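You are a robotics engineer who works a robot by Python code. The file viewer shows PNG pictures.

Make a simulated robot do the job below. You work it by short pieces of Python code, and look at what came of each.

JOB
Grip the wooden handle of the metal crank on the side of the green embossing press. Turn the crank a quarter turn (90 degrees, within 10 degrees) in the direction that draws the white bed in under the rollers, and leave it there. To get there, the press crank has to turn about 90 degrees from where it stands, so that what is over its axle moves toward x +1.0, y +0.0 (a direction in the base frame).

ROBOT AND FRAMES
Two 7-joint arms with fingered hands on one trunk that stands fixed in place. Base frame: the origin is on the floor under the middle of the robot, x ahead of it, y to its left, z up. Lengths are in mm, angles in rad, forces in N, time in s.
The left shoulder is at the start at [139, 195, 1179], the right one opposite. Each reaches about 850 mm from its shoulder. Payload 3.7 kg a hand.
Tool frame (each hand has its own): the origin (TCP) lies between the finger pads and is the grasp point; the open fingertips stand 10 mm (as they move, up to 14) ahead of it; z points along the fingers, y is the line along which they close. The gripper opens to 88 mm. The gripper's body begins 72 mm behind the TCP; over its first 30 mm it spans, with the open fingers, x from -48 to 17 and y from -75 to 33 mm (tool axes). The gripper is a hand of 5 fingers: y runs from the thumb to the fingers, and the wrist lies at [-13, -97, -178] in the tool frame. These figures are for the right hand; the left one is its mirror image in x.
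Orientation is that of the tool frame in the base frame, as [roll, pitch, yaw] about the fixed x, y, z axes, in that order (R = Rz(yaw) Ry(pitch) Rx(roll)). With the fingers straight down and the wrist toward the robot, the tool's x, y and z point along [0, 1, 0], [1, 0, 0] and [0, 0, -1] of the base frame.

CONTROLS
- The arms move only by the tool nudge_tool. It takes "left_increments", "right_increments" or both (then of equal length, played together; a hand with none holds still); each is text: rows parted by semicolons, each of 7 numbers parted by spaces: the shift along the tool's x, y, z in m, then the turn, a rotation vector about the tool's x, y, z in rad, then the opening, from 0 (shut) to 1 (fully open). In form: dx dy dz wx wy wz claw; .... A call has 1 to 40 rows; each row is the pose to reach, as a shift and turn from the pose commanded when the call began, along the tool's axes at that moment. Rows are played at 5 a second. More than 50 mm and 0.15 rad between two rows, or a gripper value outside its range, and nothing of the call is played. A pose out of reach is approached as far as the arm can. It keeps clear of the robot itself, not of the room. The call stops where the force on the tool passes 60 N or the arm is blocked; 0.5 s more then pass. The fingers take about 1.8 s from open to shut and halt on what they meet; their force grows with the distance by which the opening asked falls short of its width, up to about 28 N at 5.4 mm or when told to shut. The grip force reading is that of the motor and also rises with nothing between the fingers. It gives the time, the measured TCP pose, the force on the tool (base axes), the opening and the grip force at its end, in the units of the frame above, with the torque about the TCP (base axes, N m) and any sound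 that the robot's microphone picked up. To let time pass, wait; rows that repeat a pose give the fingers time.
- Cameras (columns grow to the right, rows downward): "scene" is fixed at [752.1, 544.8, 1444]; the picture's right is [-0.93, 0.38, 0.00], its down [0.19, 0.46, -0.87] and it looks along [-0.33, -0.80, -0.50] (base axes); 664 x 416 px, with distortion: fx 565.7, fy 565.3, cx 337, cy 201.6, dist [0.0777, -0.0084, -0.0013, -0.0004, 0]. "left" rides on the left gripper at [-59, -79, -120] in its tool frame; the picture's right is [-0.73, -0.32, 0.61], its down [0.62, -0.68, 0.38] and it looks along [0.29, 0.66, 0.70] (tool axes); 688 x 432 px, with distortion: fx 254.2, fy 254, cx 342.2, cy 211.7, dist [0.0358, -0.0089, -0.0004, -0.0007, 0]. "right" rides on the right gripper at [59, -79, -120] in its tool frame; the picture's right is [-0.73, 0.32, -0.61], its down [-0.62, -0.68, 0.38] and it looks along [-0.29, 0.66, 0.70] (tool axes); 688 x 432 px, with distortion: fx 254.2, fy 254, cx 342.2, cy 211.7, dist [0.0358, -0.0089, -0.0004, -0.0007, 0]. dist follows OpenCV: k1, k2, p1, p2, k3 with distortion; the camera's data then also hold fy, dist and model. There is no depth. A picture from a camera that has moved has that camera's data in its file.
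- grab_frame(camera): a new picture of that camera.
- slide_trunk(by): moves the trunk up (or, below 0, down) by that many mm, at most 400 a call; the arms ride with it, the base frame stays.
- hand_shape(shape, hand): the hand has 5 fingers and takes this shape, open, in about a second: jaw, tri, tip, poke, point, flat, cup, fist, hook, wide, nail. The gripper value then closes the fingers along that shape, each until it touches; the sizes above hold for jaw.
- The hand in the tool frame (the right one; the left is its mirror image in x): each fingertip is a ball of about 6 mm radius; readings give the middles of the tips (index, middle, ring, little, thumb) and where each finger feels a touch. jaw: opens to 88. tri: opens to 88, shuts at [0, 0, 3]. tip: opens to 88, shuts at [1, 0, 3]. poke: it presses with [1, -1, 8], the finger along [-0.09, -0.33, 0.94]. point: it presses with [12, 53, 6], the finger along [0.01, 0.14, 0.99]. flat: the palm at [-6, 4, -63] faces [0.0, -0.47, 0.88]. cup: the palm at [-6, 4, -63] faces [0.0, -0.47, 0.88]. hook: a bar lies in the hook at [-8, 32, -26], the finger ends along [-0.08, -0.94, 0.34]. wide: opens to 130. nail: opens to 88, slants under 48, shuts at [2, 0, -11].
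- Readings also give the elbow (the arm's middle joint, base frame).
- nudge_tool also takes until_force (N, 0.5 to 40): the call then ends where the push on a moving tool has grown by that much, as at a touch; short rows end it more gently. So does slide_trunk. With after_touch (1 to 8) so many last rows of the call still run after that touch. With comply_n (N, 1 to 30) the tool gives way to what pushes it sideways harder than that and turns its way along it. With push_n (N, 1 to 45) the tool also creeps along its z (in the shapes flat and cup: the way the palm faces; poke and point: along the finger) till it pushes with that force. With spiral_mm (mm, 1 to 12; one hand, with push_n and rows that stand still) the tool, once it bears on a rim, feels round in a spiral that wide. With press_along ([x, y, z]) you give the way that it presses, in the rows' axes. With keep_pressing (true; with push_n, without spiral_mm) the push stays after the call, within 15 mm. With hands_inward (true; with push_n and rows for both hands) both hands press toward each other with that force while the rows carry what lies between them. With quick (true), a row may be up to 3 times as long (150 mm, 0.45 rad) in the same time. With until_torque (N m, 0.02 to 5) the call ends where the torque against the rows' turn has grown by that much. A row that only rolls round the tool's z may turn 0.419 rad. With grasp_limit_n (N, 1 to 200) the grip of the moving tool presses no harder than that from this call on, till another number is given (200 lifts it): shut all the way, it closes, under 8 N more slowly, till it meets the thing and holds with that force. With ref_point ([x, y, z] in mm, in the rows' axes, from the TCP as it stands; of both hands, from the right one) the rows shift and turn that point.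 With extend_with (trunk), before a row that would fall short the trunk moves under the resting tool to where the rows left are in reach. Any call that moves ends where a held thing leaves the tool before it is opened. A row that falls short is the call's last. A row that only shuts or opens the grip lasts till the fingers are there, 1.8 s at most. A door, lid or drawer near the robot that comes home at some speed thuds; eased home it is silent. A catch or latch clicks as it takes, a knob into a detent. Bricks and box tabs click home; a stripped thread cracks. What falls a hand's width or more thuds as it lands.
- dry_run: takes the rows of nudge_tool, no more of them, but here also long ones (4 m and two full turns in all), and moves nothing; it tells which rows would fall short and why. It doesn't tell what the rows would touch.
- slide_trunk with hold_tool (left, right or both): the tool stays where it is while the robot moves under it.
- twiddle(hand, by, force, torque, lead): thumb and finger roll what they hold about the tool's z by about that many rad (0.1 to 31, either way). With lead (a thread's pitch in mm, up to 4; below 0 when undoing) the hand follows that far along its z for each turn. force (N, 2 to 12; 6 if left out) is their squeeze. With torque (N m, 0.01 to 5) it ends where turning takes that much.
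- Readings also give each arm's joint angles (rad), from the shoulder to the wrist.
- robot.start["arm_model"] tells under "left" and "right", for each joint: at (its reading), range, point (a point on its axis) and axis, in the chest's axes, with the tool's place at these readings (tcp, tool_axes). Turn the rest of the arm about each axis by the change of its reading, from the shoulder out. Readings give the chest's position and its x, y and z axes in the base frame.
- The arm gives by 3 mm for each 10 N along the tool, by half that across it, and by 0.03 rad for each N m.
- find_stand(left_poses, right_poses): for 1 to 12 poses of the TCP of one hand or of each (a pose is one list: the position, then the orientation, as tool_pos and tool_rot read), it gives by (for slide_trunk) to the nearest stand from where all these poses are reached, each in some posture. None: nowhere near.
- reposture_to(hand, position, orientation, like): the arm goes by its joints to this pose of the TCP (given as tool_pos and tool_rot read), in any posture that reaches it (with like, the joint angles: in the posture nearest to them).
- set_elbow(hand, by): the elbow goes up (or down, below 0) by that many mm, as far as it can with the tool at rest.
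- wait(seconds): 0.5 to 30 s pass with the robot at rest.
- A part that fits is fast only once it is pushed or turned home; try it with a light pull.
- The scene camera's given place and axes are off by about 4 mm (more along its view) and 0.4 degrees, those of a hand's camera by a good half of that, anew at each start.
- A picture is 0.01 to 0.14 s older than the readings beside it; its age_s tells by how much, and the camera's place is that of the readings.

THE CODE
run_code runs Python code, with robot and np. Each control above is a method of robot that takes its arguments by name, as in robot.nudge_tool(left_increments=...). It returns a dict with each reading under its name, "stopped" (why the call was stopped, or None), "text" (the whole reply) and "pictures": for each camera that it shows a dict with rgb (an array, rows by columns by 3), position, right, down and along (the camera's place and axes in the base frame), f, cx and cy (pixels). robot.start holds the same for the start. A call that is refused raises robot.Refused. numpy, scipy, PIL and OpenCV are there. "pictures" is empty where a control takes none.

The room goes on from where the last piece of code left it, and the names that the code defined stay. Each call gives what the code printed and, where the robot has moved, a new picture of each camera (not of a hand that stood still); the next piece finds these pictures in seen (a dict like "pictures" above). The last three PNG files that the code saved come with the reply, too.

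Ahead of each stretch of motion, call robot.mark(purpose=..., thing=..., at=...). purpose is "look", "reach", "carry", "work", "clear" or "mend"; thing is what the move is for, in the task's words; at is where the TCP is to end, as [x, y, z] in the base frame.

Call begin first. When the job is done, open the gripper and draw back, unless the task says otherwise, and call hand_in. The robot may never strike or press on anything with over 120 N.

Request:
begin()

```text
The code runs in /workdir/runs/start0.
clock: 0.0
left_tool_pos: [541.2, 209.4, 1140.5]
left_tool_rot: [-3.141, 0.0, 1.571]
left_force: [0.5, 0.3, 0.2]
left_wrist_torque: [0.02, 0.0, 0.02]
left_grip_width: 87.6
left_gripper_force: 0.0
left_shape: jaw
left_fingertips: [[-4.9, 49.1, 1.8], [9.4, 50.5, 3.5], [23.2, 50.8, -0.3], [36.1, 47.9, -15.2], [-0.9, -49.5, 1.0]]
left_joint angles: [1.459, 0.841, -0.534, 2.229, 1.105, -2.011, 0.929]
left_elbow: [362.8, 433.3, 1109.3]
right_tool_pos: [523.0, -295.4, 1196.0]
right_tool_rot: [-3.141, 0.0, 1.57]
right_force: [0.2, 0.0, -0.2]
right_wrist_torque: [0.0, 0.02, -0.02]
right_grip_width: 87.5
right_gripper_force: 0.1
right_shape: jaw
right_fingertips: [[4.7, 49.1, 1.7], [-8.9, 50.3, 3.4], [-23.2, 49.8, -0.2], [-36.2, 48.2, -16.2], [0.0, -49.8, 0.8]]
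right_joint angles: [1.567, 1.101, -0.478, 2.119, -1.81, 1.923, -2.388]
right_elbow: [299.8, -483.9, 1154.3]
trunk travel left (down, up): [-200.0, 215.0]
chest position: [120.3, -0.3, 1185.8]
chest axes: [[0.954, -0.0002, -0.2998], [0.0002, 1.0, 0.0], [0.2998, -0.0001, 0.954]]
at 0 s; pictures: scene, right, left
```

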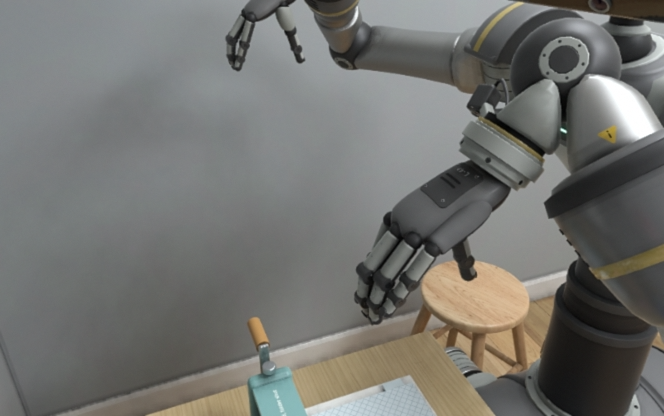

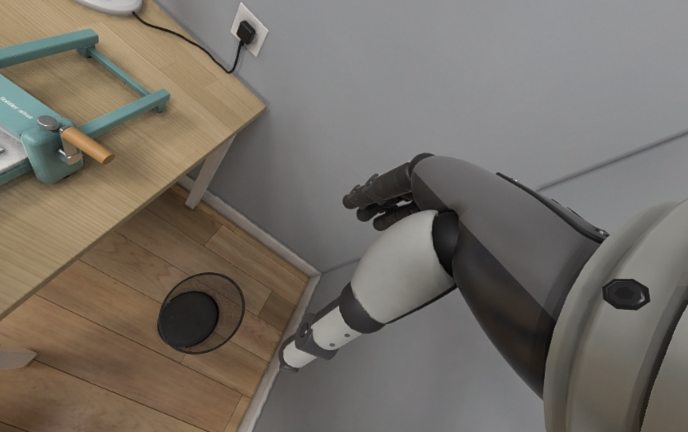

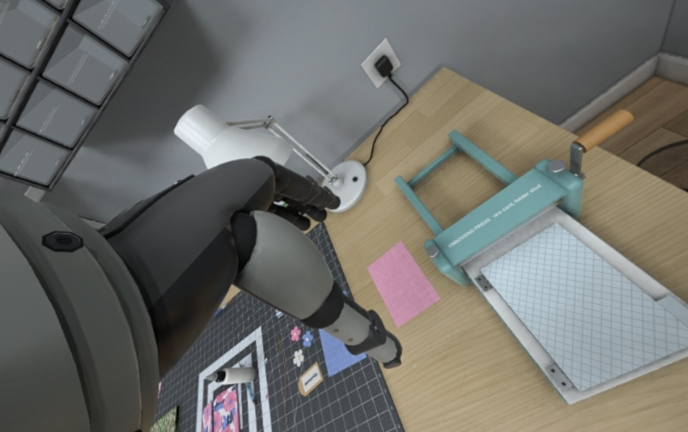

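```python
from PIL import Image
import cv2, json
S=robot.start
print(S.keys())
for k,p in S['pictures'].items():
    print(k,{a:b for a,b in p.items() if a!='rgb'})
print(S['arm_model'])
def crop(rgb,box,name,s=6):
    im=Image.fromarray(rgb).crop(box); im=im.resize((im.width*s,im.height*s),Image.BICUBIC); im.save(name)
P=S['pictures']
crop(P['scene']['rgb'],(220,300,340,416),'a.png',8)
crop(P['right']['rgb'],(0,90,140,200),'b.png',8)
crop(P['left']['rgb'],(510,90,650,230),'c.png',7)
```

```text
dict_keys(['stopped', 'text', 'clock', 'left_tool_pos', 'left_tool_rot', 'left_force', 'left_wrist_torque', 'left_grip_width', 'left_gripper_force', 'left_shape', 'left_fingertips', 'left_joint angles', 'left_elbow', 'right_tool_pos', 'right_tool_rot', 'right_force', 'right_wrist_torque', 'right_grip_width', 'right_gripper_force', 'right_shape', 'right_fingertips', 'right_joint angles', 'right_elbow', 'trunk travel left (down, up)', 'chest position', 'chest axes', 'pictures', 'arm_model'])
scene {'position': array([ 752.1,  544.8, 1444. ]), 'right': array([-0.9255,  0.3787,  0.    ]), 'down': array([ 0.189 ,  0.4618, -0.8666]), 'along': array([-0.3282, -0.8021, -0.499 ]), 'f': 565.7, 'cx': 337.0, 'cy': 201.6, 'fy': 565.3, 'dist': array([ 0.0777, -0.0084, -0.0013, -0.0004,  0.    ]), 'model': 'radial', 'age_s': 0.046}
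right {'position': array([ 445.8, -236.3, 1317.8]), 'right': array([ 0.3232, -0.726 ,  0.607 ]), 'down': array([-0.682 , -0.6234, -0.3824]), 'along': array([ 0.6561, -0.2903, -0.6966]), 'f': 254.2, 'cx': 342.2, 'cy': 211.7, 'fy': 254.0, 'dist': array([ 0.0358, -0.0089, -0.0004, -0.0007,  0.    ]), 'model': 'radial', 'age_s': 0.05}
left {'position': array([ 460.5,  151.4, 1260.5]), 'right': array([-0.3223, -0.7263, -0.6071]), 'down': array([-0.6805,  0.6236, -0.3847]), 'along': array([ 0.6581,  0.2891, -0.6952]), 'f': 254.2, 'cx': 342.2, 'cy': 211.7, 'fy': 254.0, 'dist': array([ 0.0358, -0.0089, -0.0004, -0.0007,  0.    ]), 'model': 'radial', 'age_s': 0.048}
{'left': {'at': [1.45822, 0.84177, -0.53355, 2.22931, 1.10462, -2.0101, 0.92799], 'range': [[-1.15192, 2.96706], [-0.40143, 2.56563], [-2.56563, 2.56563], [0.03491, 2.51327], [-2.86234, 2.86234], [-2.00713, 2.00713], [-3.00197, 3.00197]], 'point': [[20.0, 125.0, 0.0], [20.0, 195.0, 0.0], [86.1, 269.5, -7.5], [254.5, 433.0, -0.5], [275.9, 373.3, 80.3], [269.6, 222.0, 224.2], [314.3, 222.0, 192.2]], 'axis': [[0.0, -1.0, 0.0], [0.1123, 0.0, 0.9937], [-0.6619, -0.7458, 0.0748], [0.581, -0.5735, -0.5775], [0.0304, 0.7244, -0.6887], [-0.4655, -0.5995, -0.6511], [-0.8135, 0.0, 0.5816]], 'slides': [False, False, False, False, False, False, False], 'tcp': [415.3, 209.4, 83.6], 'tool_axes': [[0.0, 1.0, -0.0001], [0.954, 0.0001, 0.2997], [0.2997, -0.0001, -0.954]]}, 'right': {'at': [1.56765, 1.10113, -0.47787, 2.11848, -1.80921, 1.92388, -2.38796], 'range': [[-1.15192, 2.96706], [-0.40143, 2.56563], [-2.56563, 2.56563], [0.03491, 2.51327], [-2.86234, 2.86234], [-2.00713, 2.00713], [-3.00197, 3.00197]], 'point': [[20.0, -125.0, 0.0], [20.0, -195.0, 0.0], [65.2, -284.0, -0.1], [183.0, -485.5, 26.1], [212.5, -442.0, 114.4], [237.0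, -307.9, 272.7], [281.7, -307.9, 240.7]], 'axis': [[0.0, -1.0, 0.0], [-0.0032, 0.0, -1.0], [0.4526, -0.8917, -0.0015], [-0.7904, -0.4019, 0.4624], [0.1169, 0.642, 0.7578], [-0.3978, 0.7294, -0.5566], [0.8135, -0.0002, -0.5816]], 'slides': [False, False, False, False, False, False, False], 'tcp': [382.7, -295.3, 132.1], 'tool_axes': [[0.0002, 1.0, 0.0], [0.954, -0.0003, 0.2997], [0.2997, 0.0, -0.954]]}}
at 0 s; pictures: a.png, b.png, c.png
```

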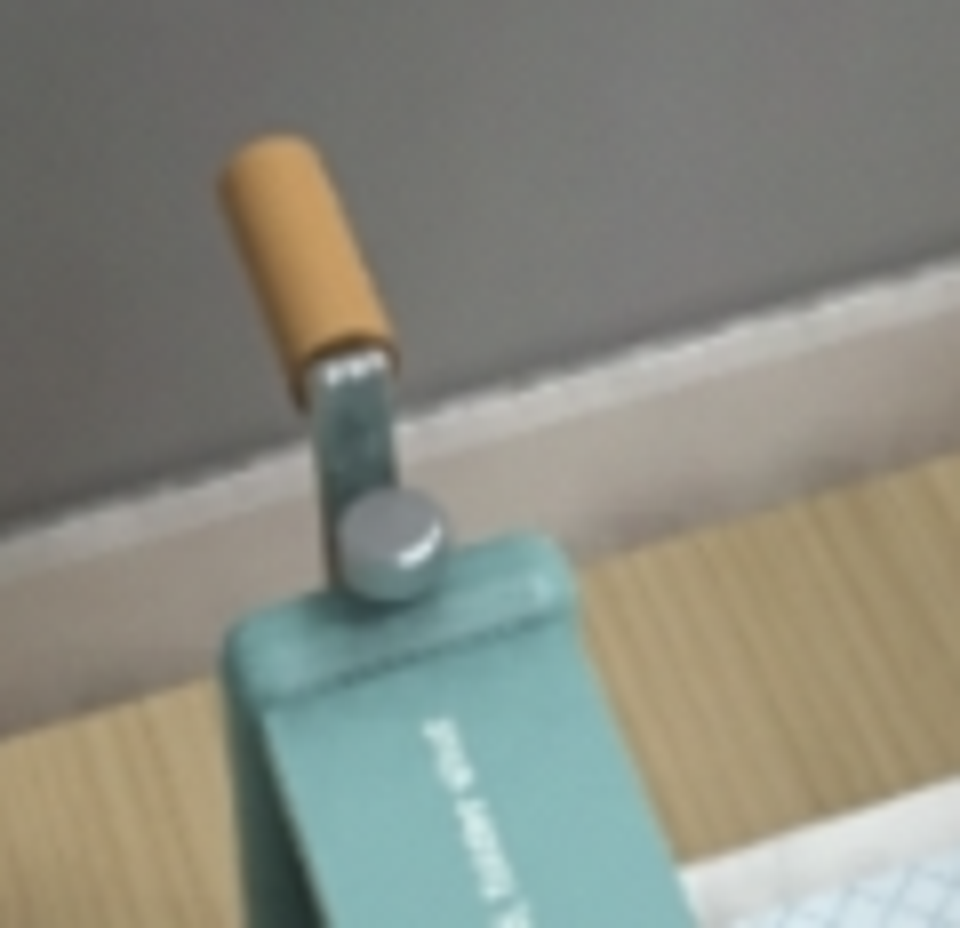

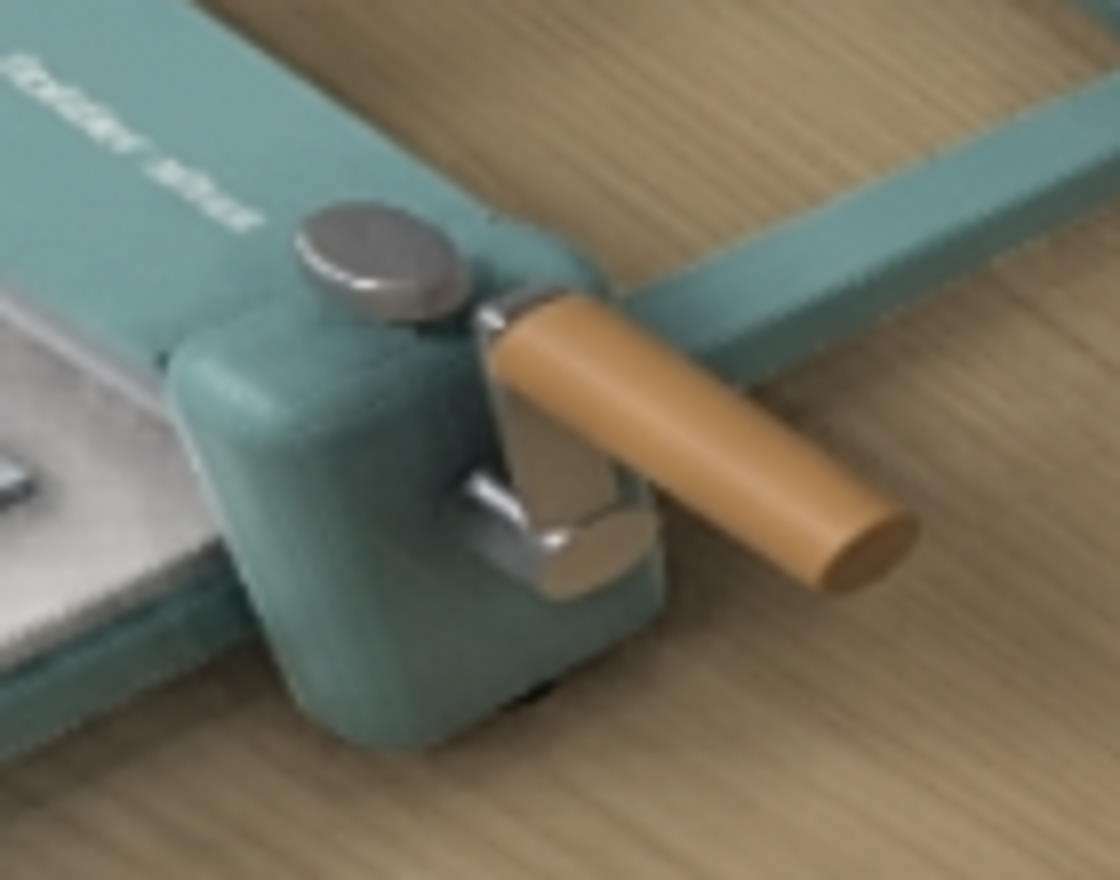

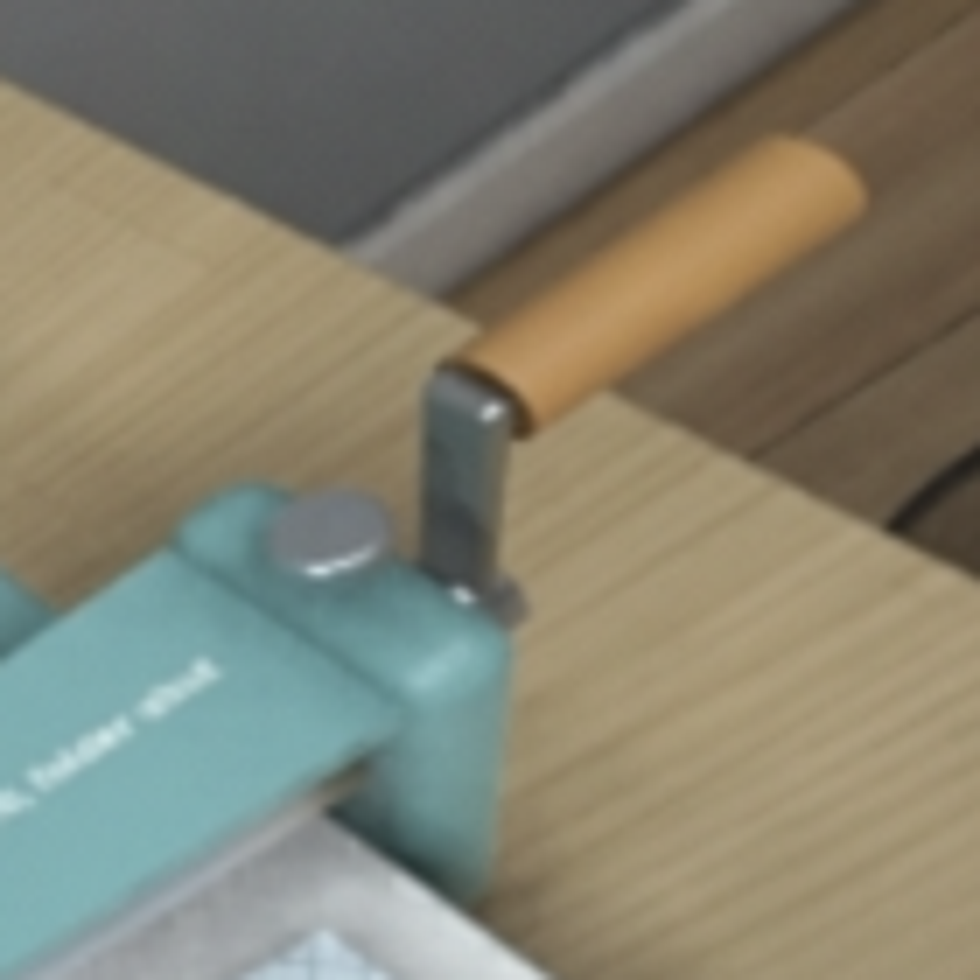

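```python
from scipy.spatial.transform import Rotation as Rot
from scipy.optimize import least_squares
np.set_printoptions(precision=2,suppress=True,linewidth=150)
def Kof(c): return np.array([[c['f'],0,c['cx']],[0,c.get('fy',c['f']),c['cy']],[0,0,1.]])
def Rof(c): return np.array([c['right'],c['down'],c['along']])
def ray(c,uv):
    x=cv2.undistortPoints(np.array([[uv]],float),Kof(c),np.array(c['dist'],float))[0,0]
    d=Rof(c).T@np.array([x[0],x[1],1]); return np.array(c['position'],float),d/np.linalg.norm(d)
def proj(c,X):
    X=np.atleast_2d(X).astype(float); Y=(X-c['position'])@Rof(c).T
    return cv2.projectPoints(Y.reshape(-1,1,3),np.zeros(3),np.zeros(3),Kof(c),np.array(c['dist'],float))[0].reshape(-1,2)
def tri(obs):
    A=np.zeros((3,3));b=np.zeros(3);rs=[ray(c,uv) for c,uv in obs]
    for o,d in rs:
        M=np.eye(3)-np.outer(d,d);A+=M;b+=M@o
    X=np.linalg.solve(A,b)
    return X,np.array([np.linalg.norm(np.cross(X-o,d)) for o,d in rs])
sc=lambda x,y:(P['scene'],(220+x/8-.5,300+y/8-.5))
rc=lambda x,y:(P['right'],(x/8-.5,90+y/8-.5))
lc=lambda x,y:(P['left'],(510+x/7-.5,90+y/7-.5))
print('knob',tri([sc(392,530),rc(378,243),lc(330,528)]))
print('outer',tri([sc(268,180),rc(870,551),lc(820,185)]))
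print('inner',tri([sc(345,382),rc(540,345),lc(490,400)]))
print('armtop',tri([sc(352,365),rc(520,305),lc(468,388)]))
print('hub',tri([rc(600,553),lc(490,612)]))
print('text end',tri([sc(440,720),rc(258,225),lc(215,665)]))
for k in P: 
    im=Image.fromarray(P[k]['rgb']); im.resize((im.width*2,im.height*2),Image.BICUBIC).save(k+'.png')
```

```text
knob (array([629.36,  15.65, 891.17]), array([2.98, 2.83, 3.1 ]))
outer (array([628.2 , -62.8 , 899.24]), array([3.07, 2.22, 3.2 ]))
inner (array([628.44, -11.74, 898.21]), array([3.42, 3.5 , 2.97]))
armtop (array([628.69,  -8.54, 905.13]), array([2.77, 2.92, 2.95]))
hub (array([624.37, -11.45, 834.63]), array([2.15, 2.15]))
text end (array([629.28,  37.93, 870.14]), array([2.55, 2.53, 2.58]))
at 0 s; pictures: scene.png, right.png, left.png
```

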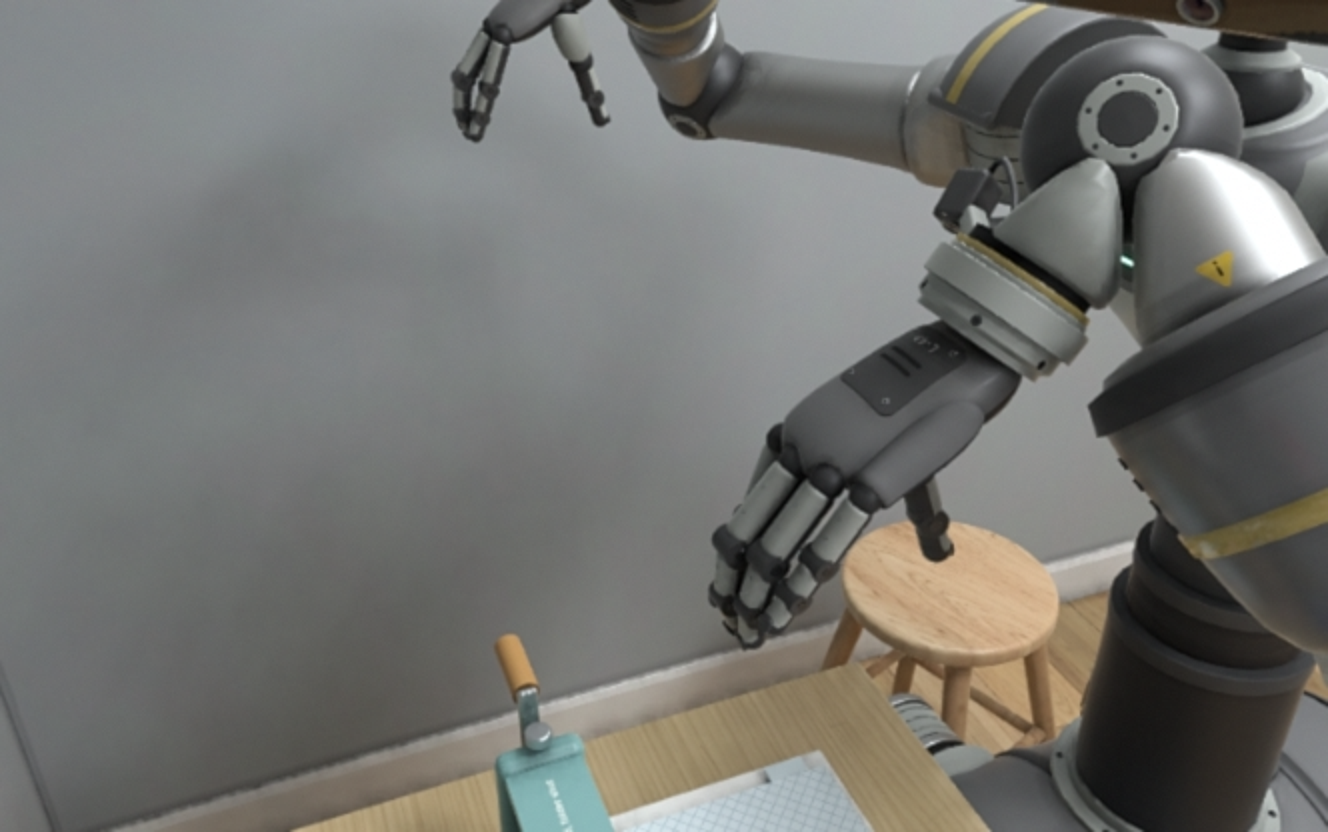

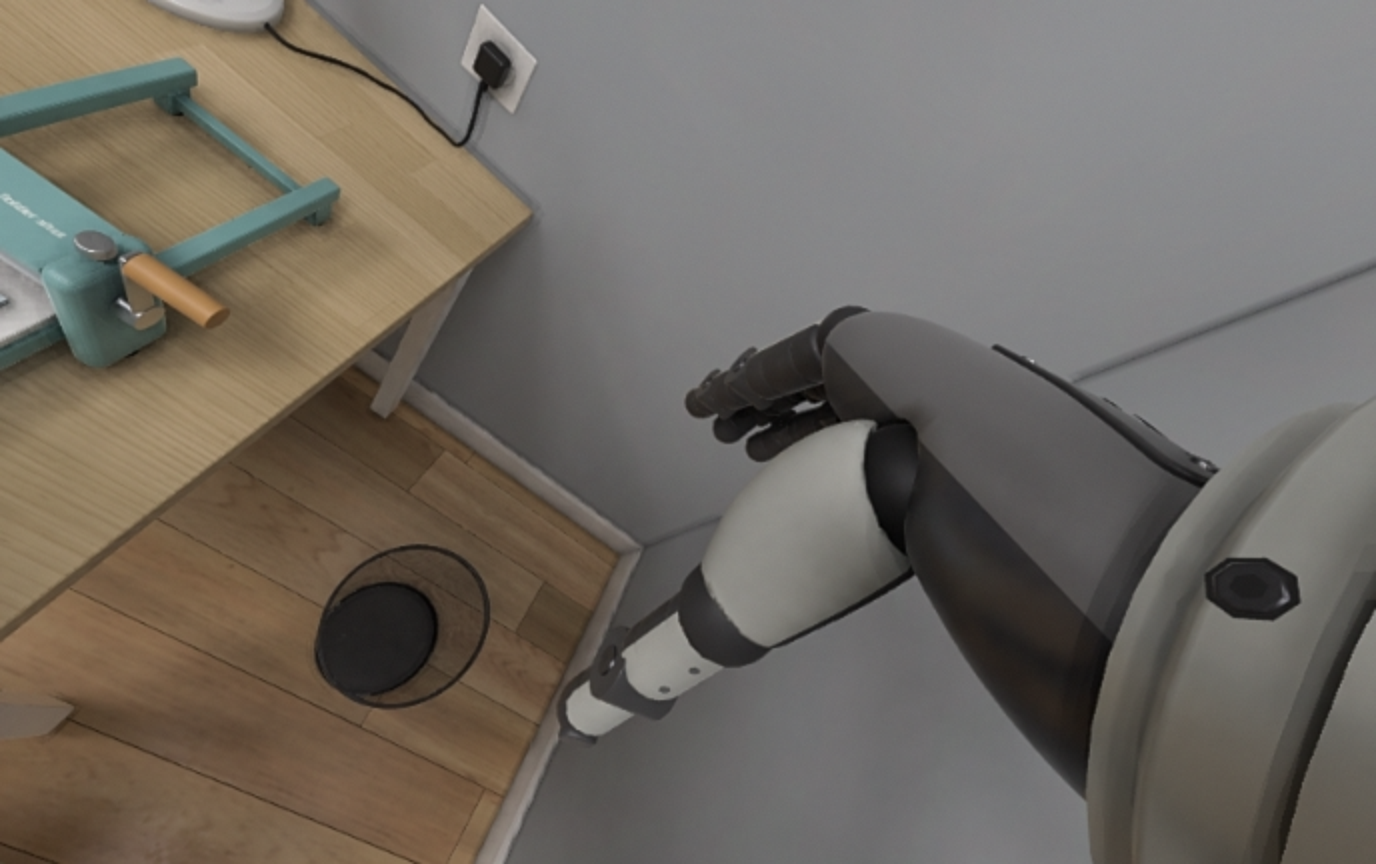

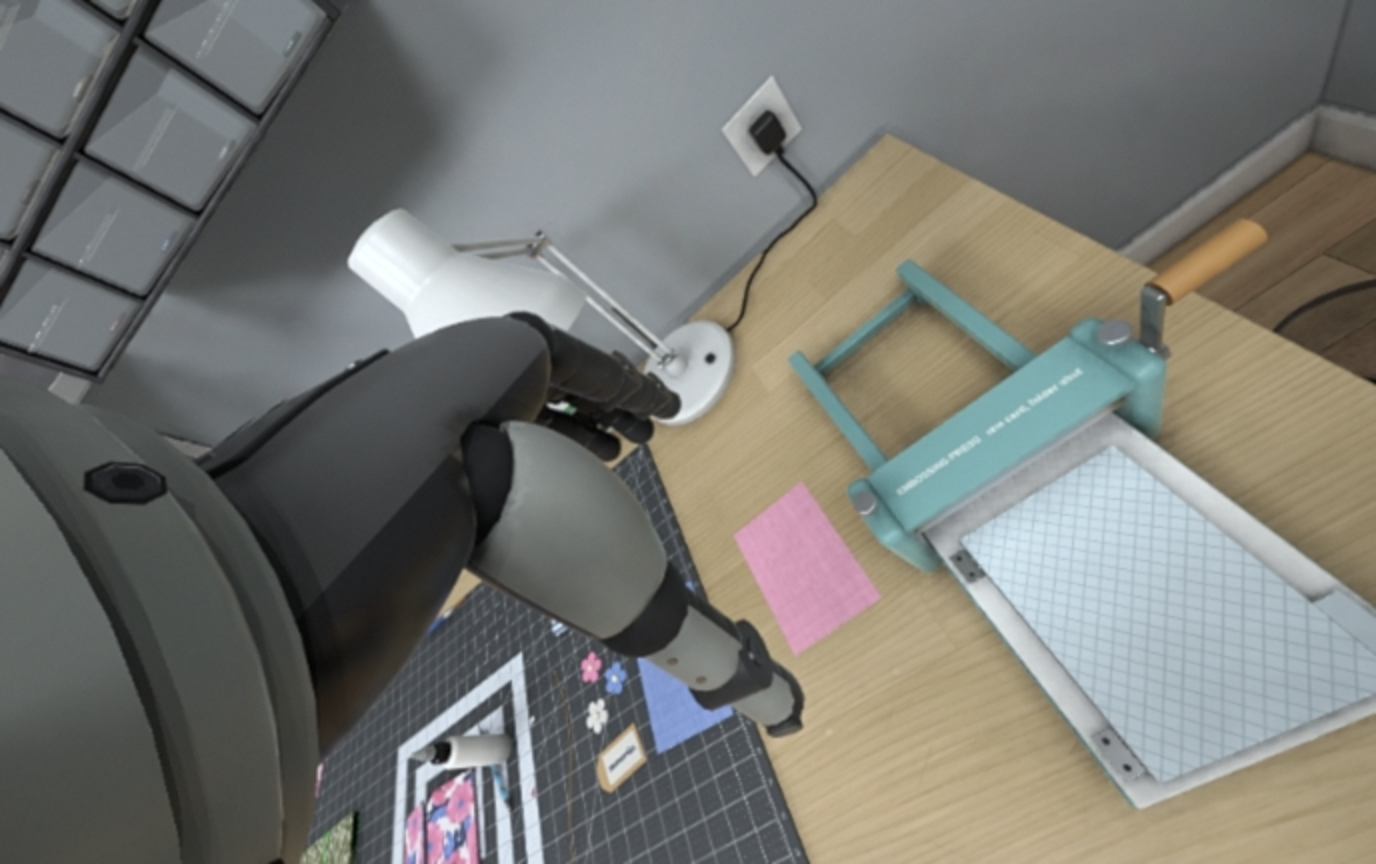

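```python
r2=lambda x,y:(P['right'],(x/2-.5,y/2-.5))
l2=lambda x,y:(P['left'],(x/2-.5,y/2-.5))
s2=lambda x,y:(P['scene'],(x/2-.5,y/2-.5))
print('table corner',tri([r2(533,210),l2(888,133)]))
print('rail R end',tri([r2(330,183),l2(906,264)]))
print('rail L end',tri([r2(184,62),l2(797,354)]))
print('plug',tri([r2(492,63),l2(768,132)]))
print('cable at lamp',tri([r2(268,27),l2(729,329)]))
def onz(c,uv,z):
    o,d=ray(c,uv); return o+d*(z-o[2])/d[2]
def ony(c,uv,y):
    o,d=ray(c,uv); return o+d*(y-o[1])/d[1]
print('knobL',onz(*l2(864,502),891), 'knobR',onz(*l2(1114,331),891))
print('text',onz(*l2(899,491),870),onz(*l2(1082,370),870))
for z in (750,760,770):
    print(z,'edge R',onz(*r2(533,210),z),onz(*r2(0,632),z),'L',onz(*l2(888,133),z),onz(*l2(1375,381),z),'S',onz(*s2(858,662),z),onz(*s2(295,830),z))
crop(P['right']['rgb'],(40,105,130,185),'b.png',12)
crop(P['left']['rgb'],(540,100,640,200),'c.png',10)
```

```text
table corner (array([1101.32,  -92.23,  760.52]), array([0.99, 0.99]))
rail R end (array([855.26,  33.62, 809.61]), array([0.14, 0.14]))
rail L end (array([852.3 , 176.56, 815.19]), array([0.14, 0.14]))
plug (array([1103.31,   33.52,  890.1 ]), array([0.92, 0.92]))
cable at lamp (array([1010.11,  231.13,  770.48]), array([0.44, 0.44]))
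knobL [629.47 201.07 891.  ] knobR [628.88  12.6  891.  ]
text [630.41 177.57 870.  ] [628.57  35.13 870.  ]
750 edge R [1115.24  -89.23  750.  ] [434.43 -95.24 750.  ] L [1113.18  -97.07  750.  ] [562.01 -98.79 750.  ] S [318.88 -90.04 750.  ] [791.95 -95.12 750.  ]
760 edge R [1103.45  -91.82  760.  ] [434.63 -97.73 760.  ] L [1100.39  -92.2   760.  ] [560.02 -93.89 760.  ] S [325.12 -80.89 760.  ] [791.37 -85.9  760.  ]
770 edge R [1091.66  -94.41  770.  ] [ 434.83 -100.21  770.  ] L [1087.61  -87.33  770.  ] [558.03 -88.99 770.  ] S [331.37 -71.75 770.  ] [790.8  -76.68 770.  ]
at 0 s; pictures: b.png, c.png
```

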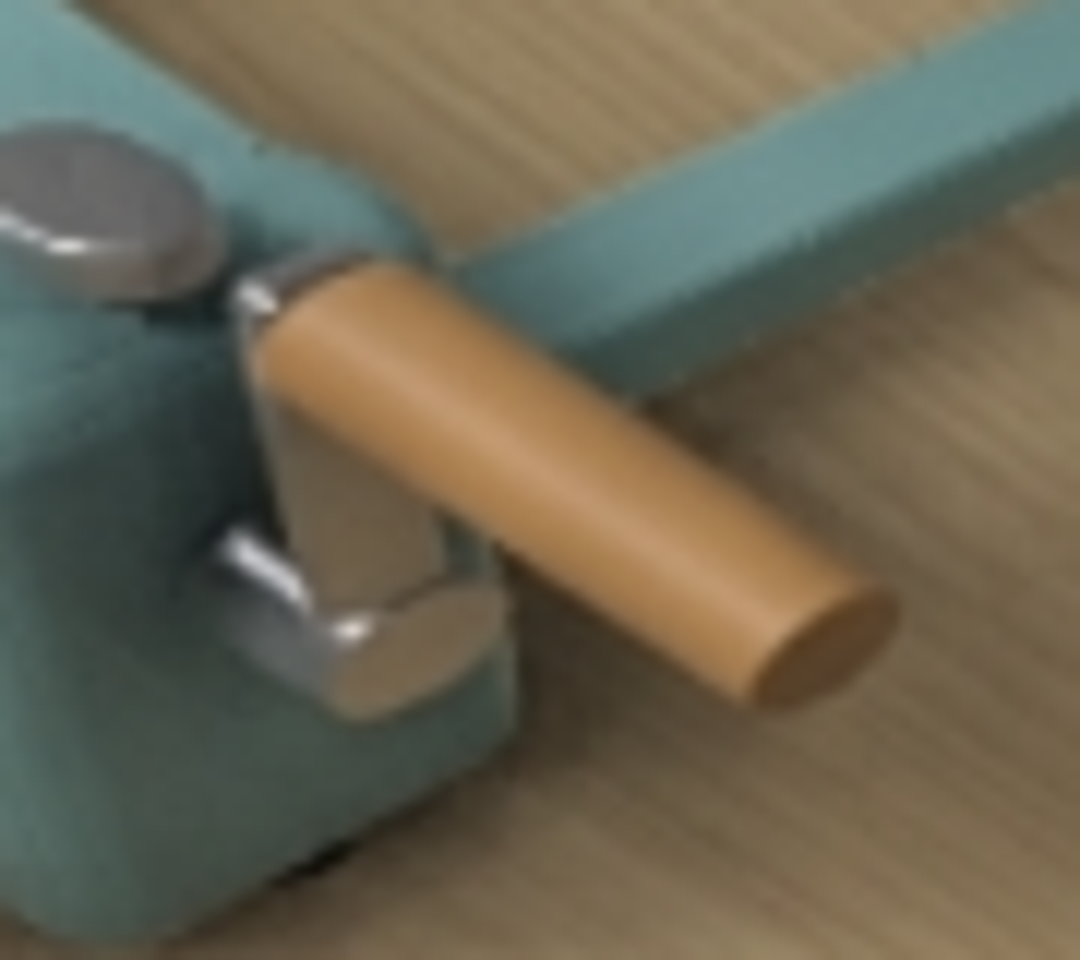

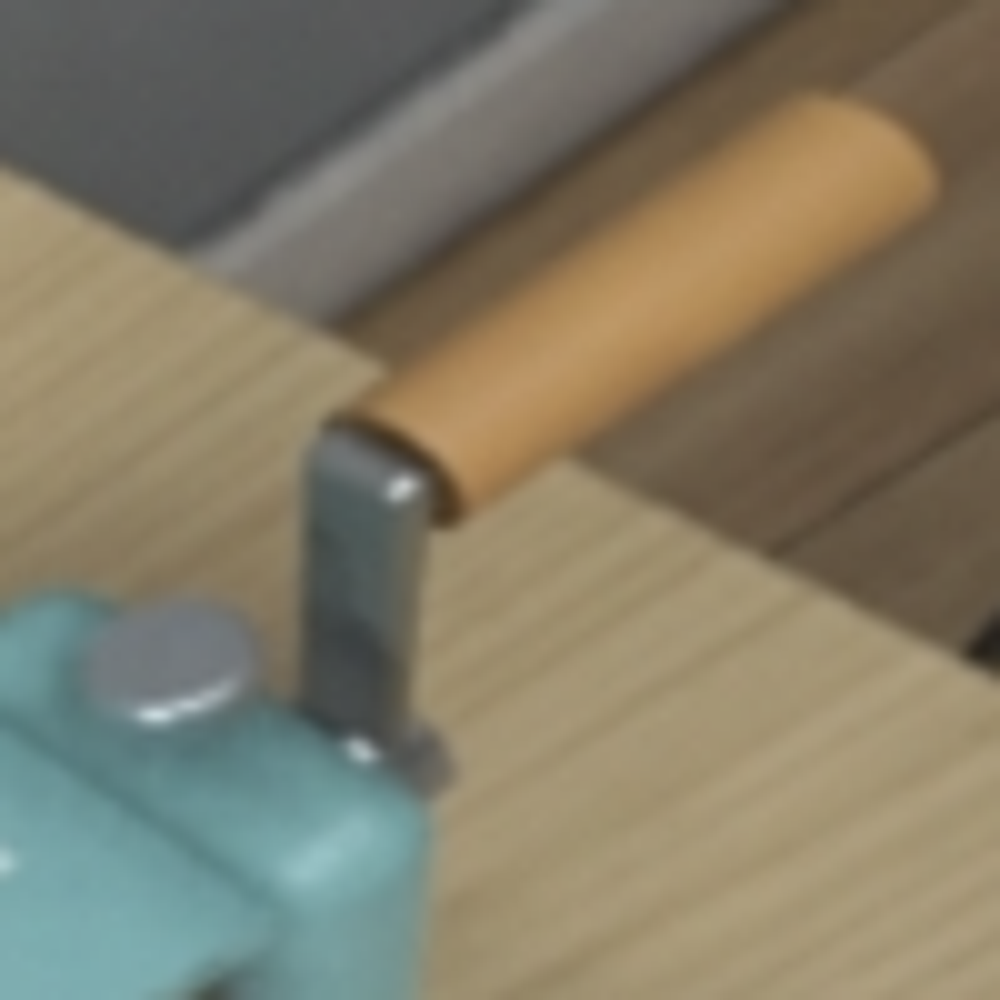

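```python
from scipy.spatial.transform import Slerp
def Rt(rpy): return Rot.from_euler('xyz',rpy).as_matrix()
R0=np.array([[0,1,0],[1,0,0],[0,0,-1.]]).T
def Ry(a): return Rot.from_rotvec([0,np.radians(a),0]).as_matrix()
def rows(p0,Rc,poses):
    out=[]
    for p,R,g in poses:
        d=Rc.T@(np.array(p)-p0)/1000; w=Rot.from_matrix(Rc.T@R).as_rotvec()
        out.append(' '.join('%.5f'%v for v in [*d,*w,g]))
    return '; '.join(out)
p0=np.array(S['right_tool_pos']);Rc=Rt(S['right_tool_rot'])
H=np.array([628.,-34,899]);A=np.array([628.,-34,838])
for t in (40,45,50,60):
    Rg=Ry(-t)@R0
    poses=[(H-80*Rg[:,2],Rg,.7),(H,Rg,.7)]+[(A+Ry(a)@(H-A),Ry(a)@Rg,0) for a in range(15,106,15)]
    r=robot.dry_run(right_increments=rows(p0,Rc,poses))
    print(t,r['text'])
```

```text
40 right hand would fall short: row 2, 8, 9 (row 2: joint 3, 5 at its end (1 is at the shoulder); short by 61.0 mm and 0.0 rad; the last pose is in reach with the trunk moved by -150.0 mm; with extend_with the robot looks for a place from which the rows are in reach)
right fingertips at the last pose, as now bent (base frame): [[707.0, -29.0, 778.0], [707.0, -43.0, 776.0], [710.0, -57.0, 778.0], [723.0, -70.0, 786.0], [666.0, -34.0, 868.0]]
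45 right hand would fall short: row 1, 2, 3, 9 (row 1: joint 4 at its end (1 is at the shoulder); short by 186.0 mm and 0.419 rad; the last pose is in reach with the trunk moved by -100.0 mm; with extend_with the robot looks for a place from which the rows are in reach)
right fingertips at the last pose, as now bent (base frame): [[711.0, -29.0, 779.0], [711.0, -43.0, 778.0], [714.0, -57.0, 780.0], [726.0, -70.0, 789.0], [663.0, -34.0, 866.0]]
50 right hand would fall short: row 1, 2, 3, 9 (row 1: joint 4 at its end (1 is at the shoulder); short by 214.0 mm and 0.524 rad; the last pose is in reach with the trunk moved by -100.0 mm; with extend_with the robot looks for a place from which the rows are in reach)
right fingertips at the last pose, as now bent (base frame): [[715.0, -29.0, 782.0], [715.0, -43.0, 780.0], [717.0, -57.0, 782.0], [729.0, -70.0, 793.0], [659.0, -34.0, 863.0]]
60 right hand would fall short: row 1, 2, 3, 4 (row 1: joint 4 at its end (1 is at the shoulder); short by 245.0 mm and 0.698 rad; the last pose is in reach with the trunk moved by -50.0 mm; with extend_with the robot looks for a place from which the rows are in reach)
right fingertips at the last pose, as now bent (base frame): [[722.0, -29.0, 787.0], [722.0, -43.0, 785.0], [724.0, -57.0, 788.0], [734.0, -70.0, 800.0], [652.0, -34.0, 857.0]]
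at 0 s; pictures: scene
```

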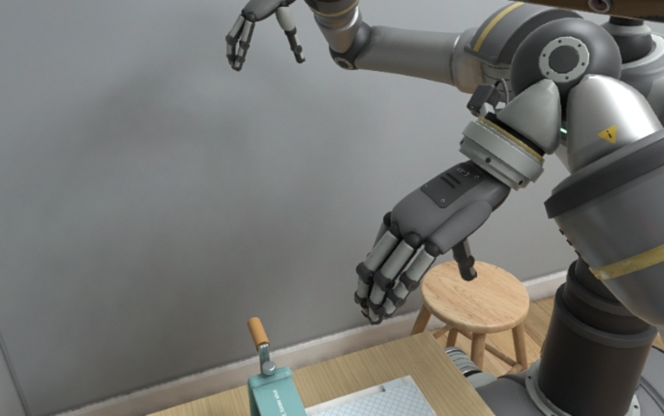

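```python
M=S['arm_model']['right']
q0=np.array(M['at']);lim=np.array(M['range']);pts=np.array(M['point']);axs=np.array(M['axis']);axs/=np.linalg.norm(axs,axis=1)[:,None]
Cp=np.array(S['chest position']);CR=np.array(S['chest axes']).T
def fk(q,Cp=Cp,CR=CR):
    R=np.eye(3);t=np.zeros(3);J=[]
    for i in range(7):
        J.append(Cp+CR@(R@pts[i]+t))
        Ri=Rot.from_rotvec(axs[i]*(q[i]-q0[i])).as_matrix()
        t=t+R@(pts[i]-Ri@pts[i]);R=R@Ri
    return Cp+CR@(R@np.array(M['tcp'])+t),CR@R@np.array(M['tool_axes']).T,np.array(J)
print(fk(q0))
def ik(p,R,qs,w=0.02,Cp=Cp,CR=CR,qref=None):
    qref=qs if qref is None else qref
    def f(q):
        a,b,_=fk(q,Cp,CR)
        return np.r_[(a-p)/100,Rot.from_matrix(b@R.T).as_rotvec()*2,w*(q-qref)]
    s=least_squares(f,np.clip(qs,lim[:,0]+.021,lim[:,1]-.021),bounds=(lim[:,0]+.02,lim[:,1]-.02))
    a,b,J=fk(s.x,Cp,CR)
    return s.x,np.linalg.norm(a-p),Rot.from_matrix(b@R.T).magnitude(),J
def path(pa,Ra,pb,Rb,n):
    sl=Slerp([0,1],Rot.from_matrix([Ra,Rb]))
    return [(pa+(pb-pa)*s,sl(s).as_matrix()) for s in np.linspace(0,1,n+1)[1:]]
def test(Rg,back=70,H=H,A=A,verbose=True):
    pre=H-back*Rg[:,2]
    ps=path(p0,Rc,pre,Rg,10)+path(pre,Rg,H,Rg,2)+[(A+Ry(a)@(H-A),Ry(a)@Rg) for a in range(15,91,15)]
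    q=q0.copy()
    for i,(p,R) in enumerate(ps):
        q,e,er,J=ik(p,R,q)
        if verbose: print(i,q,'%.1f %.3f'%(e,er),J[3].round(),J[5].round())
print('A45');test(Ry(-45)@R0)
RB=np.array([[0,0,-1],[1,0,0],[0,1,0.]]).T
print(np.linalg.det(RB))
RB[:,0]=np.cross(RB[:,1],RB[:,2]);print(RB)
print('B');test(RB)
```

```text
(array([ 524.94, -295.69, 1197.09]), array([[ 0.,  1., -0.],
       [ 1., -0.,  0.],
       [-0., -0., -1.]]), array([[ 139.35, -125.3 , 1179.8 ],
       [ 139.34, -195.3 , 1179.8 ],
       [ 182.41, -284.31, 1166.16],
       [ 302.61, -485.84, 1155.84],
       [ 357.23, -442.35, 1231.23],
       [ 428.09, -308.27, 1374.9 ],
       [ 461.14, -308.28, 1330.97]]))
A45
0 [ 1.48  1.1  -0.49  2.24 -1.9   1.84 -2.3 ] 0.0 0.000 [ 300. -486. 1142.] [ 418. -282. 1341.]
1 [ 1.41  1.08 -0.52  2.34 -2.03  1.77 -2.22] 0.0 0.000 [ 303. -482. 1127.] [ 411. -256. 1307.]
2 [ 1.35  1.04 -0.58  2.42 -2.2   1.73 -2.14] 0.0 0.000 [ 309. -474. 1110.] [ 404. -230. 1272.]
3 [ 1.29  0.99 -0.66  2.48 -2.4   1.7  -2.08] 0.0 0.000 [ 318. -463. 1089.] [ 398. -203. 1236.]
4 [ 1.25  0.91 -0.78  2.49 -2.6   1.69 -2.03] 4.4 0.016 [ 330. -446. 1068.] [ 400. -177. 1202.]
5 [ 1.21  0.85 -0.91  2.49 -2.84  1.67 -1.98] 5.8 0.016 [ 338. -429. 1046.] [ 397. -149. 1164.]
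6 [ 2.43  0.61 -2.4   2.49 -2.84  1.46 -0.93] 0.4 0.005 [ 392. -370. 1311.] [ 387. -124. 1125.]
7 [ 2.45  0.29 -2.55  2.43 -2.84  1.55 -0.61] 2.1 0.021 [ 425. -275. 1334.] [ 385.  -94. 1088.]
8 [ 2.34  0.14 -2.55  2.34 -2.84  1.69 -0.52] 3.4 0.032 [ 448. -226. 1305.] [ 384.  -64. 1050.]
9 [ 2.22  0.02 -2.55  2.23 -2.84  1.8  -0.48] 4.5 0.042 [ 461. -186. 1270.] [ 384.  -35. 1012.]
10 [ 2.16  0.02 -2.55  2.11 -2.84  1.73 -0.52] 7.7 0.079 [ 466. -186. 1250.] [410. -26. 992.]
11 [ 2.1   0.02 -2.55  1.98 -2.84  1.66 -0.55] 10.2 0.113 [ 469. -185. 1230.] [436. -18. 973.]
12 [ 2.18  0.13 -2.55  1.97 -2.84  1.31 -0.62] 0.2 0.002 [ 464. -222. 1256.] [ 471.  -46. 1003.]
13 [ 2.25  0.16 -2.52  1.86 -2.58  0.96 -0.82] 0.0 0.000 [ 457. -231. 1277.] [ 519.  -47. 1037.]
14 [ 2.26  0.15 -2.51  1.67 -2.13  0.68 -1.22] 0.0 0.000 [ 456. -226. 1281.] [ 574.  -47. 1059.]
15 [ 2.1   0.21 -2.32  1.4  -1.62  0.78 -1.87] 0.0 0.000 [ 466. -243. 1234.] [ 633.  -47. 1065.]
16 [ 1.93  0.16 -2.14  1.04 -1.31  1.04 -2.31] 0.0 0.000 [ 472. -224. 1181.] [ 692.  -47. 1056.]
17 [ 1.7  -0.1  -2.02  0.31 -1.15  1.41 -2.76] 0.2 0.001 [ 461. -135. 1111.] [ 746.  -47. 1032.]
-1.0
[[0. 1. 0.]
 [0. 0. 1.]
 [1. 0. 0.]]
B
0 [ 1.4   1.14 -0.42  2.15 -1.77  1.75 -2.3 ] 0.0 0.000 [ 286. -492. 1135.] [ 437. -316. 1340.]
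1 [ 1.23  1.16 -0.36  2.16 -1.76  1.57 -2.25] 0.0 0.000 [ 271. -496. 1116.] [ 447. -324. 1302.]
2 [ 1.05  1.16 -0.3   2.16 -1.75  1.38 -2.21] 0.0 0.000 [ 257. -496. 1095.] [ 458. -330. 1260.]
3 [ 0.88  1.12 -0.26  2.15 -1.76  1.21 -2.2 ] 0.0 0.000 [ 246. -492. 1070.] [ 468. -334. 1214.]
4 [ 0.75  1.06 -0.23  2.12 -1.76  1.05 -2.22] 0.0 0.000 [ 238. -482. 1039.] [ 479. -334. 1164.]
5 [ 0.64  0.96 -0.23  2.06 -1.74  0.92 -2.27] 0.0 0.000 [ 232. -465. 1006.] [ 489. -332. 1112.]
6 [ 0.57  0.85 -0.23  1.98 -1.68  0.81 -2.38] 0.0 0.000 [ 227. -441.  971.] [ 500. -326. 1058.]
7 [ 0.52  0.71 -0.23  1.87 -1.57  0.74 -2.55] 0.0 0.000 [ 223. -408.  936.] [ 510. -315. 1001.]
8 [ 0.49  0.55 -0.2   1.73 -1.43  0.74 -2.76] 0.0 0.000 [ 221. -364.  903.] [ 521. -301.  944.]
9 [ 0.48  0.38 -0.15  1.56 -1.29  0.79 -2.98] 0.0 0.000 [ 224. -314.  879.] [ 531. -282.  886.]
10 [ 0.49  0.34 -0.21  1.59 -1.35  0.73 -2.95] 0.0 0.000 [ 227. -299.  875.] [ 531. -247.  886.]
11 [ 0.5   0.29 -0.27  1.6  -1.42  0.67 -2.91] 0.0 0.000 [ 231. -284.  871.] [ 531. -212.  886.]
12 [ 0.58  0.35 -0.34  1.6  -1.63  0.69 -2.45] 0.0 0.000 [ 253. -301.  884.] [ 547. -212.  910.]
13 [ 0.67  0.38 -0.39  1.56 -1.76  0.8  -2.08] 0.0 0.000 [ 277. -307.  896.] [ 568. -212.  928.]
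14 [ 0.76  0.38 -0.43  1.48 -1.79  0.94 -1.83] 0.0 0.000 [ 302. -308.  910.] [ 594. -212.  941.]
15 [ 0.85  0.37 -0.47  1.36 -1.78  1.08 -1.64] 0.0 0.000 [ 327. -302.  925.] [ 621. -212.  946.]
16 [ 0.95  0.33 -0.5   1.2  -1.74  1.23 -1.51] 0.0 0.000 [ 351. -291.  940.] [ 650. -212.  944.]
17 [ 1.04  0.29 -0.53  1.   -1.69  1.37 -1.4 ] 0.0 0.000 [ 375. -275.  957.] [ 676. -212.  935.]
at 0 s; pictures: none, as the robot has not moved
```

```python
def approach(Rg,pre,n=14,g0=1.0,g1=0.62):
    sl=Slerp([0,1],Rot.from_matrix([Rc,Rg]))
    c1=p0+np.array([25,0,-110.]);c2=pre+np.array([-10,-130,30.])
    out=[]
    for u in np.linspace(0,1,n+1)[1:]:
        s=0.5*u+0.5*(3*u*u-2*u**3)
        p=(1-s)**3*p0+3*(1-s)**2*s*c1+3*(1-s)*s*s*c2+s**3*pre
        out.append((p,sl(s).as_matrix(),g0+(g1-g0)*s))
    return out
def steps(pa,Ra,poses):
    o=[]
    for p,R,g in poses:
        o.append((np.linalg.norm(p-pa),Rot.from_matrix(Ra.T@R).magnitude()));pa,Ra=p,R
    return np.array(o)
for roll in (0,10):
    Rg=Ry(roll)@RB
    Hc=np.array([628.,-30,899]);Ac=np.array([628.,-30,838])
    pre=Hc-80*Rg[:,2]
    ap=approach(Rg,pre,16)
    print(steps(p0,Rc,ap).max(0))
    poses=ap+[(Hc-40*Rg[:,2],Rg,.62),(Hc,Rg,.62)]+[(Ac+Ry(a)@(Hc-Ac),Ry(a)@Rg,0) for a in range(10,101,10)]
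    r=robot.dry_run(right_increments=rows(p0,Rc,poses))
    print(roll,r['text'])
    q=q0.copy()
    for i,(p,R,g) in enumerate(poses):
        q,e,er,J=ik(p,R,q)
        if i%2: print(i,p.round(),q,'%.1f %.3f'%(e,er),J[3].round(),J[5].round())
```

```text
[31.79  0.12]
0 every row is in reach
right fingertips at the last pose, as now bent (base frame): [[686.0, -28.0, 779.0], [672.0, -27.0, 780.0], [658.0, -30.0, 783.0], [646.0, -46.0, 787.0], [698.0, -29.0, 877.0]]
1 [ 530. -294. 1167.] [ 1.39  1.18 -0.4   2.14 -1.76  1.74 -2.35] 0.0 0.000 [ 272. -499. 1140.] [ 433. -330. 1342.]
3 [ 543. -288. 1125.] [ 1.11  1.28 -0.31  2.13 -1.69  1.44 -2.34] 0.0 0.000 [ 234. -512. 1129.] [ 446. -356. 1290.]
5 [ 561. -275. 1072.] [ 0.81  1.32 -0.24  2.09 -1.63  1.1  -2.36] 0.0 0.000 [ 208. -516. 1115.] [ 464. -377. 1218.]
7 [ 581. -251. 1018.] [ 0.62  1.2  -0.22  2.   -1.57  0.88 -2.44] 0.0 0.000 [ 206. -503. 1068.] [ 484. -386. 1134.]
9 [ 600. -219.  968.] [ 0.55  0.99 -0.24  1.87 -1.48  0.76 -2.59] 0.0 0.000 [ 213. -470. 1005.] [ 504. -378. 1050.]
11 [ 615. -180.  932.] [ 0.52  0.77 -0.25  1.74 -1.36  0.72 -2.77] 0.0 0.000 [ 219. -422.  948.] [ 518. -353.  975.]
13 [ 624. -141.  909.] [ 0.5   0.58 -0.23  1.63 -1.25  0.72 -2.92] 0.0 0.000 [ 224. -372.  909.] [ 527. -319.  920.]
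15 [ 628. -110.  899.] [ 0.48  0.37 -0.13  1.56 -1.29  0.81 -2.98] 0.0 0.000 [ 224. -313.  879.] [ 531. -288.  886.]
17 [628. -30. 899.] [ 0.5   0.28 -0.26  1.6  -1.44  0.68 -2.9 ] 0.0 0.000 [ 231. -278.  869.] [ 531. -208.  886.]
19 [649. -30. 895.] [ 0.61  0.35 -0.35  1.59 -1.7   0.72 -2.31] 0.0 0.000 [ 260. -300.  886.] [ 554. -208.  917.]
21 [667. -30. 885.] [ 0.73  0.37 -0.41  1.51 -1.8   0.89 -1.9 ] 0.0 0.000 [ 294. -304.  904.] [ 585. -208.  937.]
23 [681. -30. 868.] [ 0.85  0.35 -0.46  1.36 -1.79  1.09 -1.64] 0.0 0.000 [ 327. -298.  923.] [ 621. -208.  946.]
25 [688. -30. 849.] [ 0.97  0.31 -0.5   1.14 -1.74  1.28 -1.46] 0.0 0.000 [ 359. -282.  944.] [ 659. -208.  942.]
27 [688. -30. 827.] [ 1.1   0.23 -0.53  0.84 -1.68  1.47 -1.35] 0.0 0.000 [ 391. -258.  969.] [ 692. -208.  925.]
[31.79  0.12]
10 every row is in reach
right fingertips at the last pose, as now bent (base frame): [[678.0, -28.0, 780.0], [664.0, -27.0, 784.0], [651.0, -30.0, 789.0], [639.0, -46.0, 795.0], [707.0, -29.0, 875.0]]
1 [ 530. -294. 1167.] [ 1.4   1.18 -0.41  2.13 -1.76  1.76 -2.34] 0.0 0.000 [ 275. -498. 1140.] [ 435. -329. 1343.]
3 [ 543. -288. 1125.] [ 1.14  1.26 -0.33  2.12 -1.7   1.49 -2.31] 0.0 0.000 [ 241. -509. 1127.] [ 450. -354. 1293.]
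5 [ 561. -275. 1072.] [ 0.87  1.29 -0.27  2.07 -1.65  1.19 -2.3 ] 0.0 0.000 [ 218. -512. 1110.] [ 469. -374. 1224.]
7 [ 581. -251. 1018.] [ 0.68  1.18 -0.25  1.99 -1.6   0.97 -2.34] 0.0 0.000 [ 215. -501. 1067.] [ 490. -382. 1143.]
9 [ 600. -219.  968.] [ 0.6   1.01 -0.28  1.88 -1.54  0.83 -2.43] 0.0 0.000 [ 220. -472. 1011.] [ 509. -374. 1061.]
11 [ 615. -180.  932.] [ 0.56  0.81 -0.29  1.76 -1.45  0.76 -2.54] 0.0 0.000 [ 225. -431.  960.] [ 522. -351.  989.]
13 [ 624. -141.  909.] [ 0.53  0.64 -0.29  1.66 -1.36  0.71 -2.65] 0.0 0.000 [ 228. -388.  922.] [ 529. -318.  936.]
15 [ 628. -110.  899.] [ 0.52  0.52 -0.28  1.61 -1.3   0.7  -2.72] 0.0 0.000 [ 229. -353.  899.] [ 530. -288.  903.]
17 [628. -30. 899.] [ 0.56  0.43 -0.43  1.65 -1.5   0.56 -2.57] 0.0 0.000 [ 244. -323.  889.] [ 530. -208.  903.]
19 [649. -30. 895.] [ 0.69  0.48 -0.51  1.61 -1.71  0.69 -2.01] 0.0 0.000 [ 278. -335.  910.] [ 559. -208.  933.]
21 [667. -30. 885.] [ 0.83  0.47 -0.57  1.5  -1.73  0.89 -1.69] 0.0 0.000 [ 313. -331.  929.] [ 595. -208.  951.]
23 [681. -30. 868.] [ 0.95  0.42 -0.62  1.31 -1.66  1.1  -1.49] 0.0 0.000 [ 347. -316.  947.] [ 636. -208.  955.]
25 [688. -30. 849.] [ 1.07  0.34 -0.66  1.04 -1.58  1.31 -1.36] 0.0 0.000 [ 379. -290.  967.] [ 675. -208.  945.]
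27 [688. -30. 827.] [ 1.21  0.22 -0.68  0.65 -1.52  1.52 -1.3 ] 0.0 0.000 [ 412. -250.  995.] [ 709. -208.  923.]
at 0 s; pictures: scene
```

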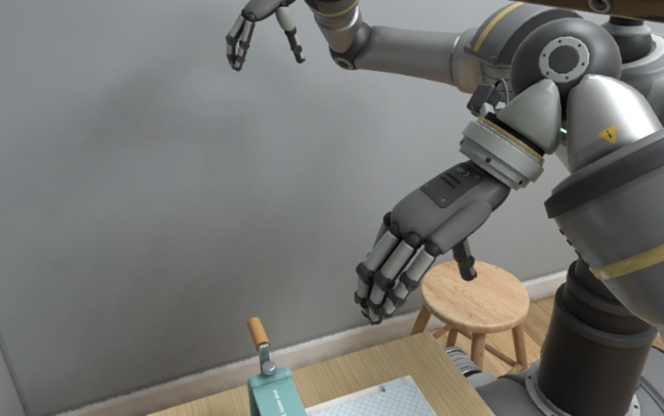

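```python
Rg=Ry(3)@RB
pre=np.array([628.,-105,899])
ap=approach(Rg,pre,16)
robot.mark(purpose="reach",thing="wooden handle of the crank",at=[628,-30,899])
r=robot.nudge_tool(right_increments=rows(p0,Rc,ap))
print(r['text'])
cmd_p,cmd_R=pre.copy(),Rg.copy()
```

```text
clock: 3.7
left_tool_pos: [541.1, 209.3, 1140.9]
left_tool_rot: [-3.141, 0.0, 1.571]
left_force: [0.0, -0.1, 0.0]
left_wrist_torque: [0.01, -0.02, 0.02]
left_grip_width: 87.6
left_gripper_force: 0.0
left_shape: jaw
left_fingertips: [[-4.9, 49.1, 1.8], [9.4, 50.5, 3.5], [23.2, 50.8, -0.3], [36.1, 47.9, -15.2], [-0.9, -49.5, 1.0]]
left_joint angles: [1.461, 0.841, -0.532, 2.229, 1.105, -2.011, 0.929]
left_elbow: [362.8, 433.3, 1109.3]
right_tool_pos: [629.3, -105.8, 899.9]
right_tool_rot: [-1.555, -1.524, -0.009]
right_force: [-0.4, 0.3, -0.4]
right_wrist_torque: [-0.03, 0.02, 0.01]
right_grip_width: 52.9
right_gripper_force: 0.1
right_shape: jaw
right_fingertips: [[4.6, 32.9, 3.2], [-8.9, 33.7, 3.2], [-23.1, 34.0, 0.7], [-34.4, 31.8, -8.7], [0.3, -33.4, 1.6]]
right_joint angles: [0.538, 0.543, -0.347, 1.569, -1.093, 0.639, -2.991]
right_elbow: [232.9, -357.1, 900.9]
right joints allow a turn about the tool's z of: [2.793, 0.0]
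trunk travel left (down, up): [-200.0, 215.0]
chest position: [120.4, -0.5, 1185.6]
chest axes: [[0.9539, 0.0001, -0.3003], [0.0, 1.0, 0.0002], [0.3003, -0.0001, 0.9539]]
at 4 s; pictures: scene, right
```

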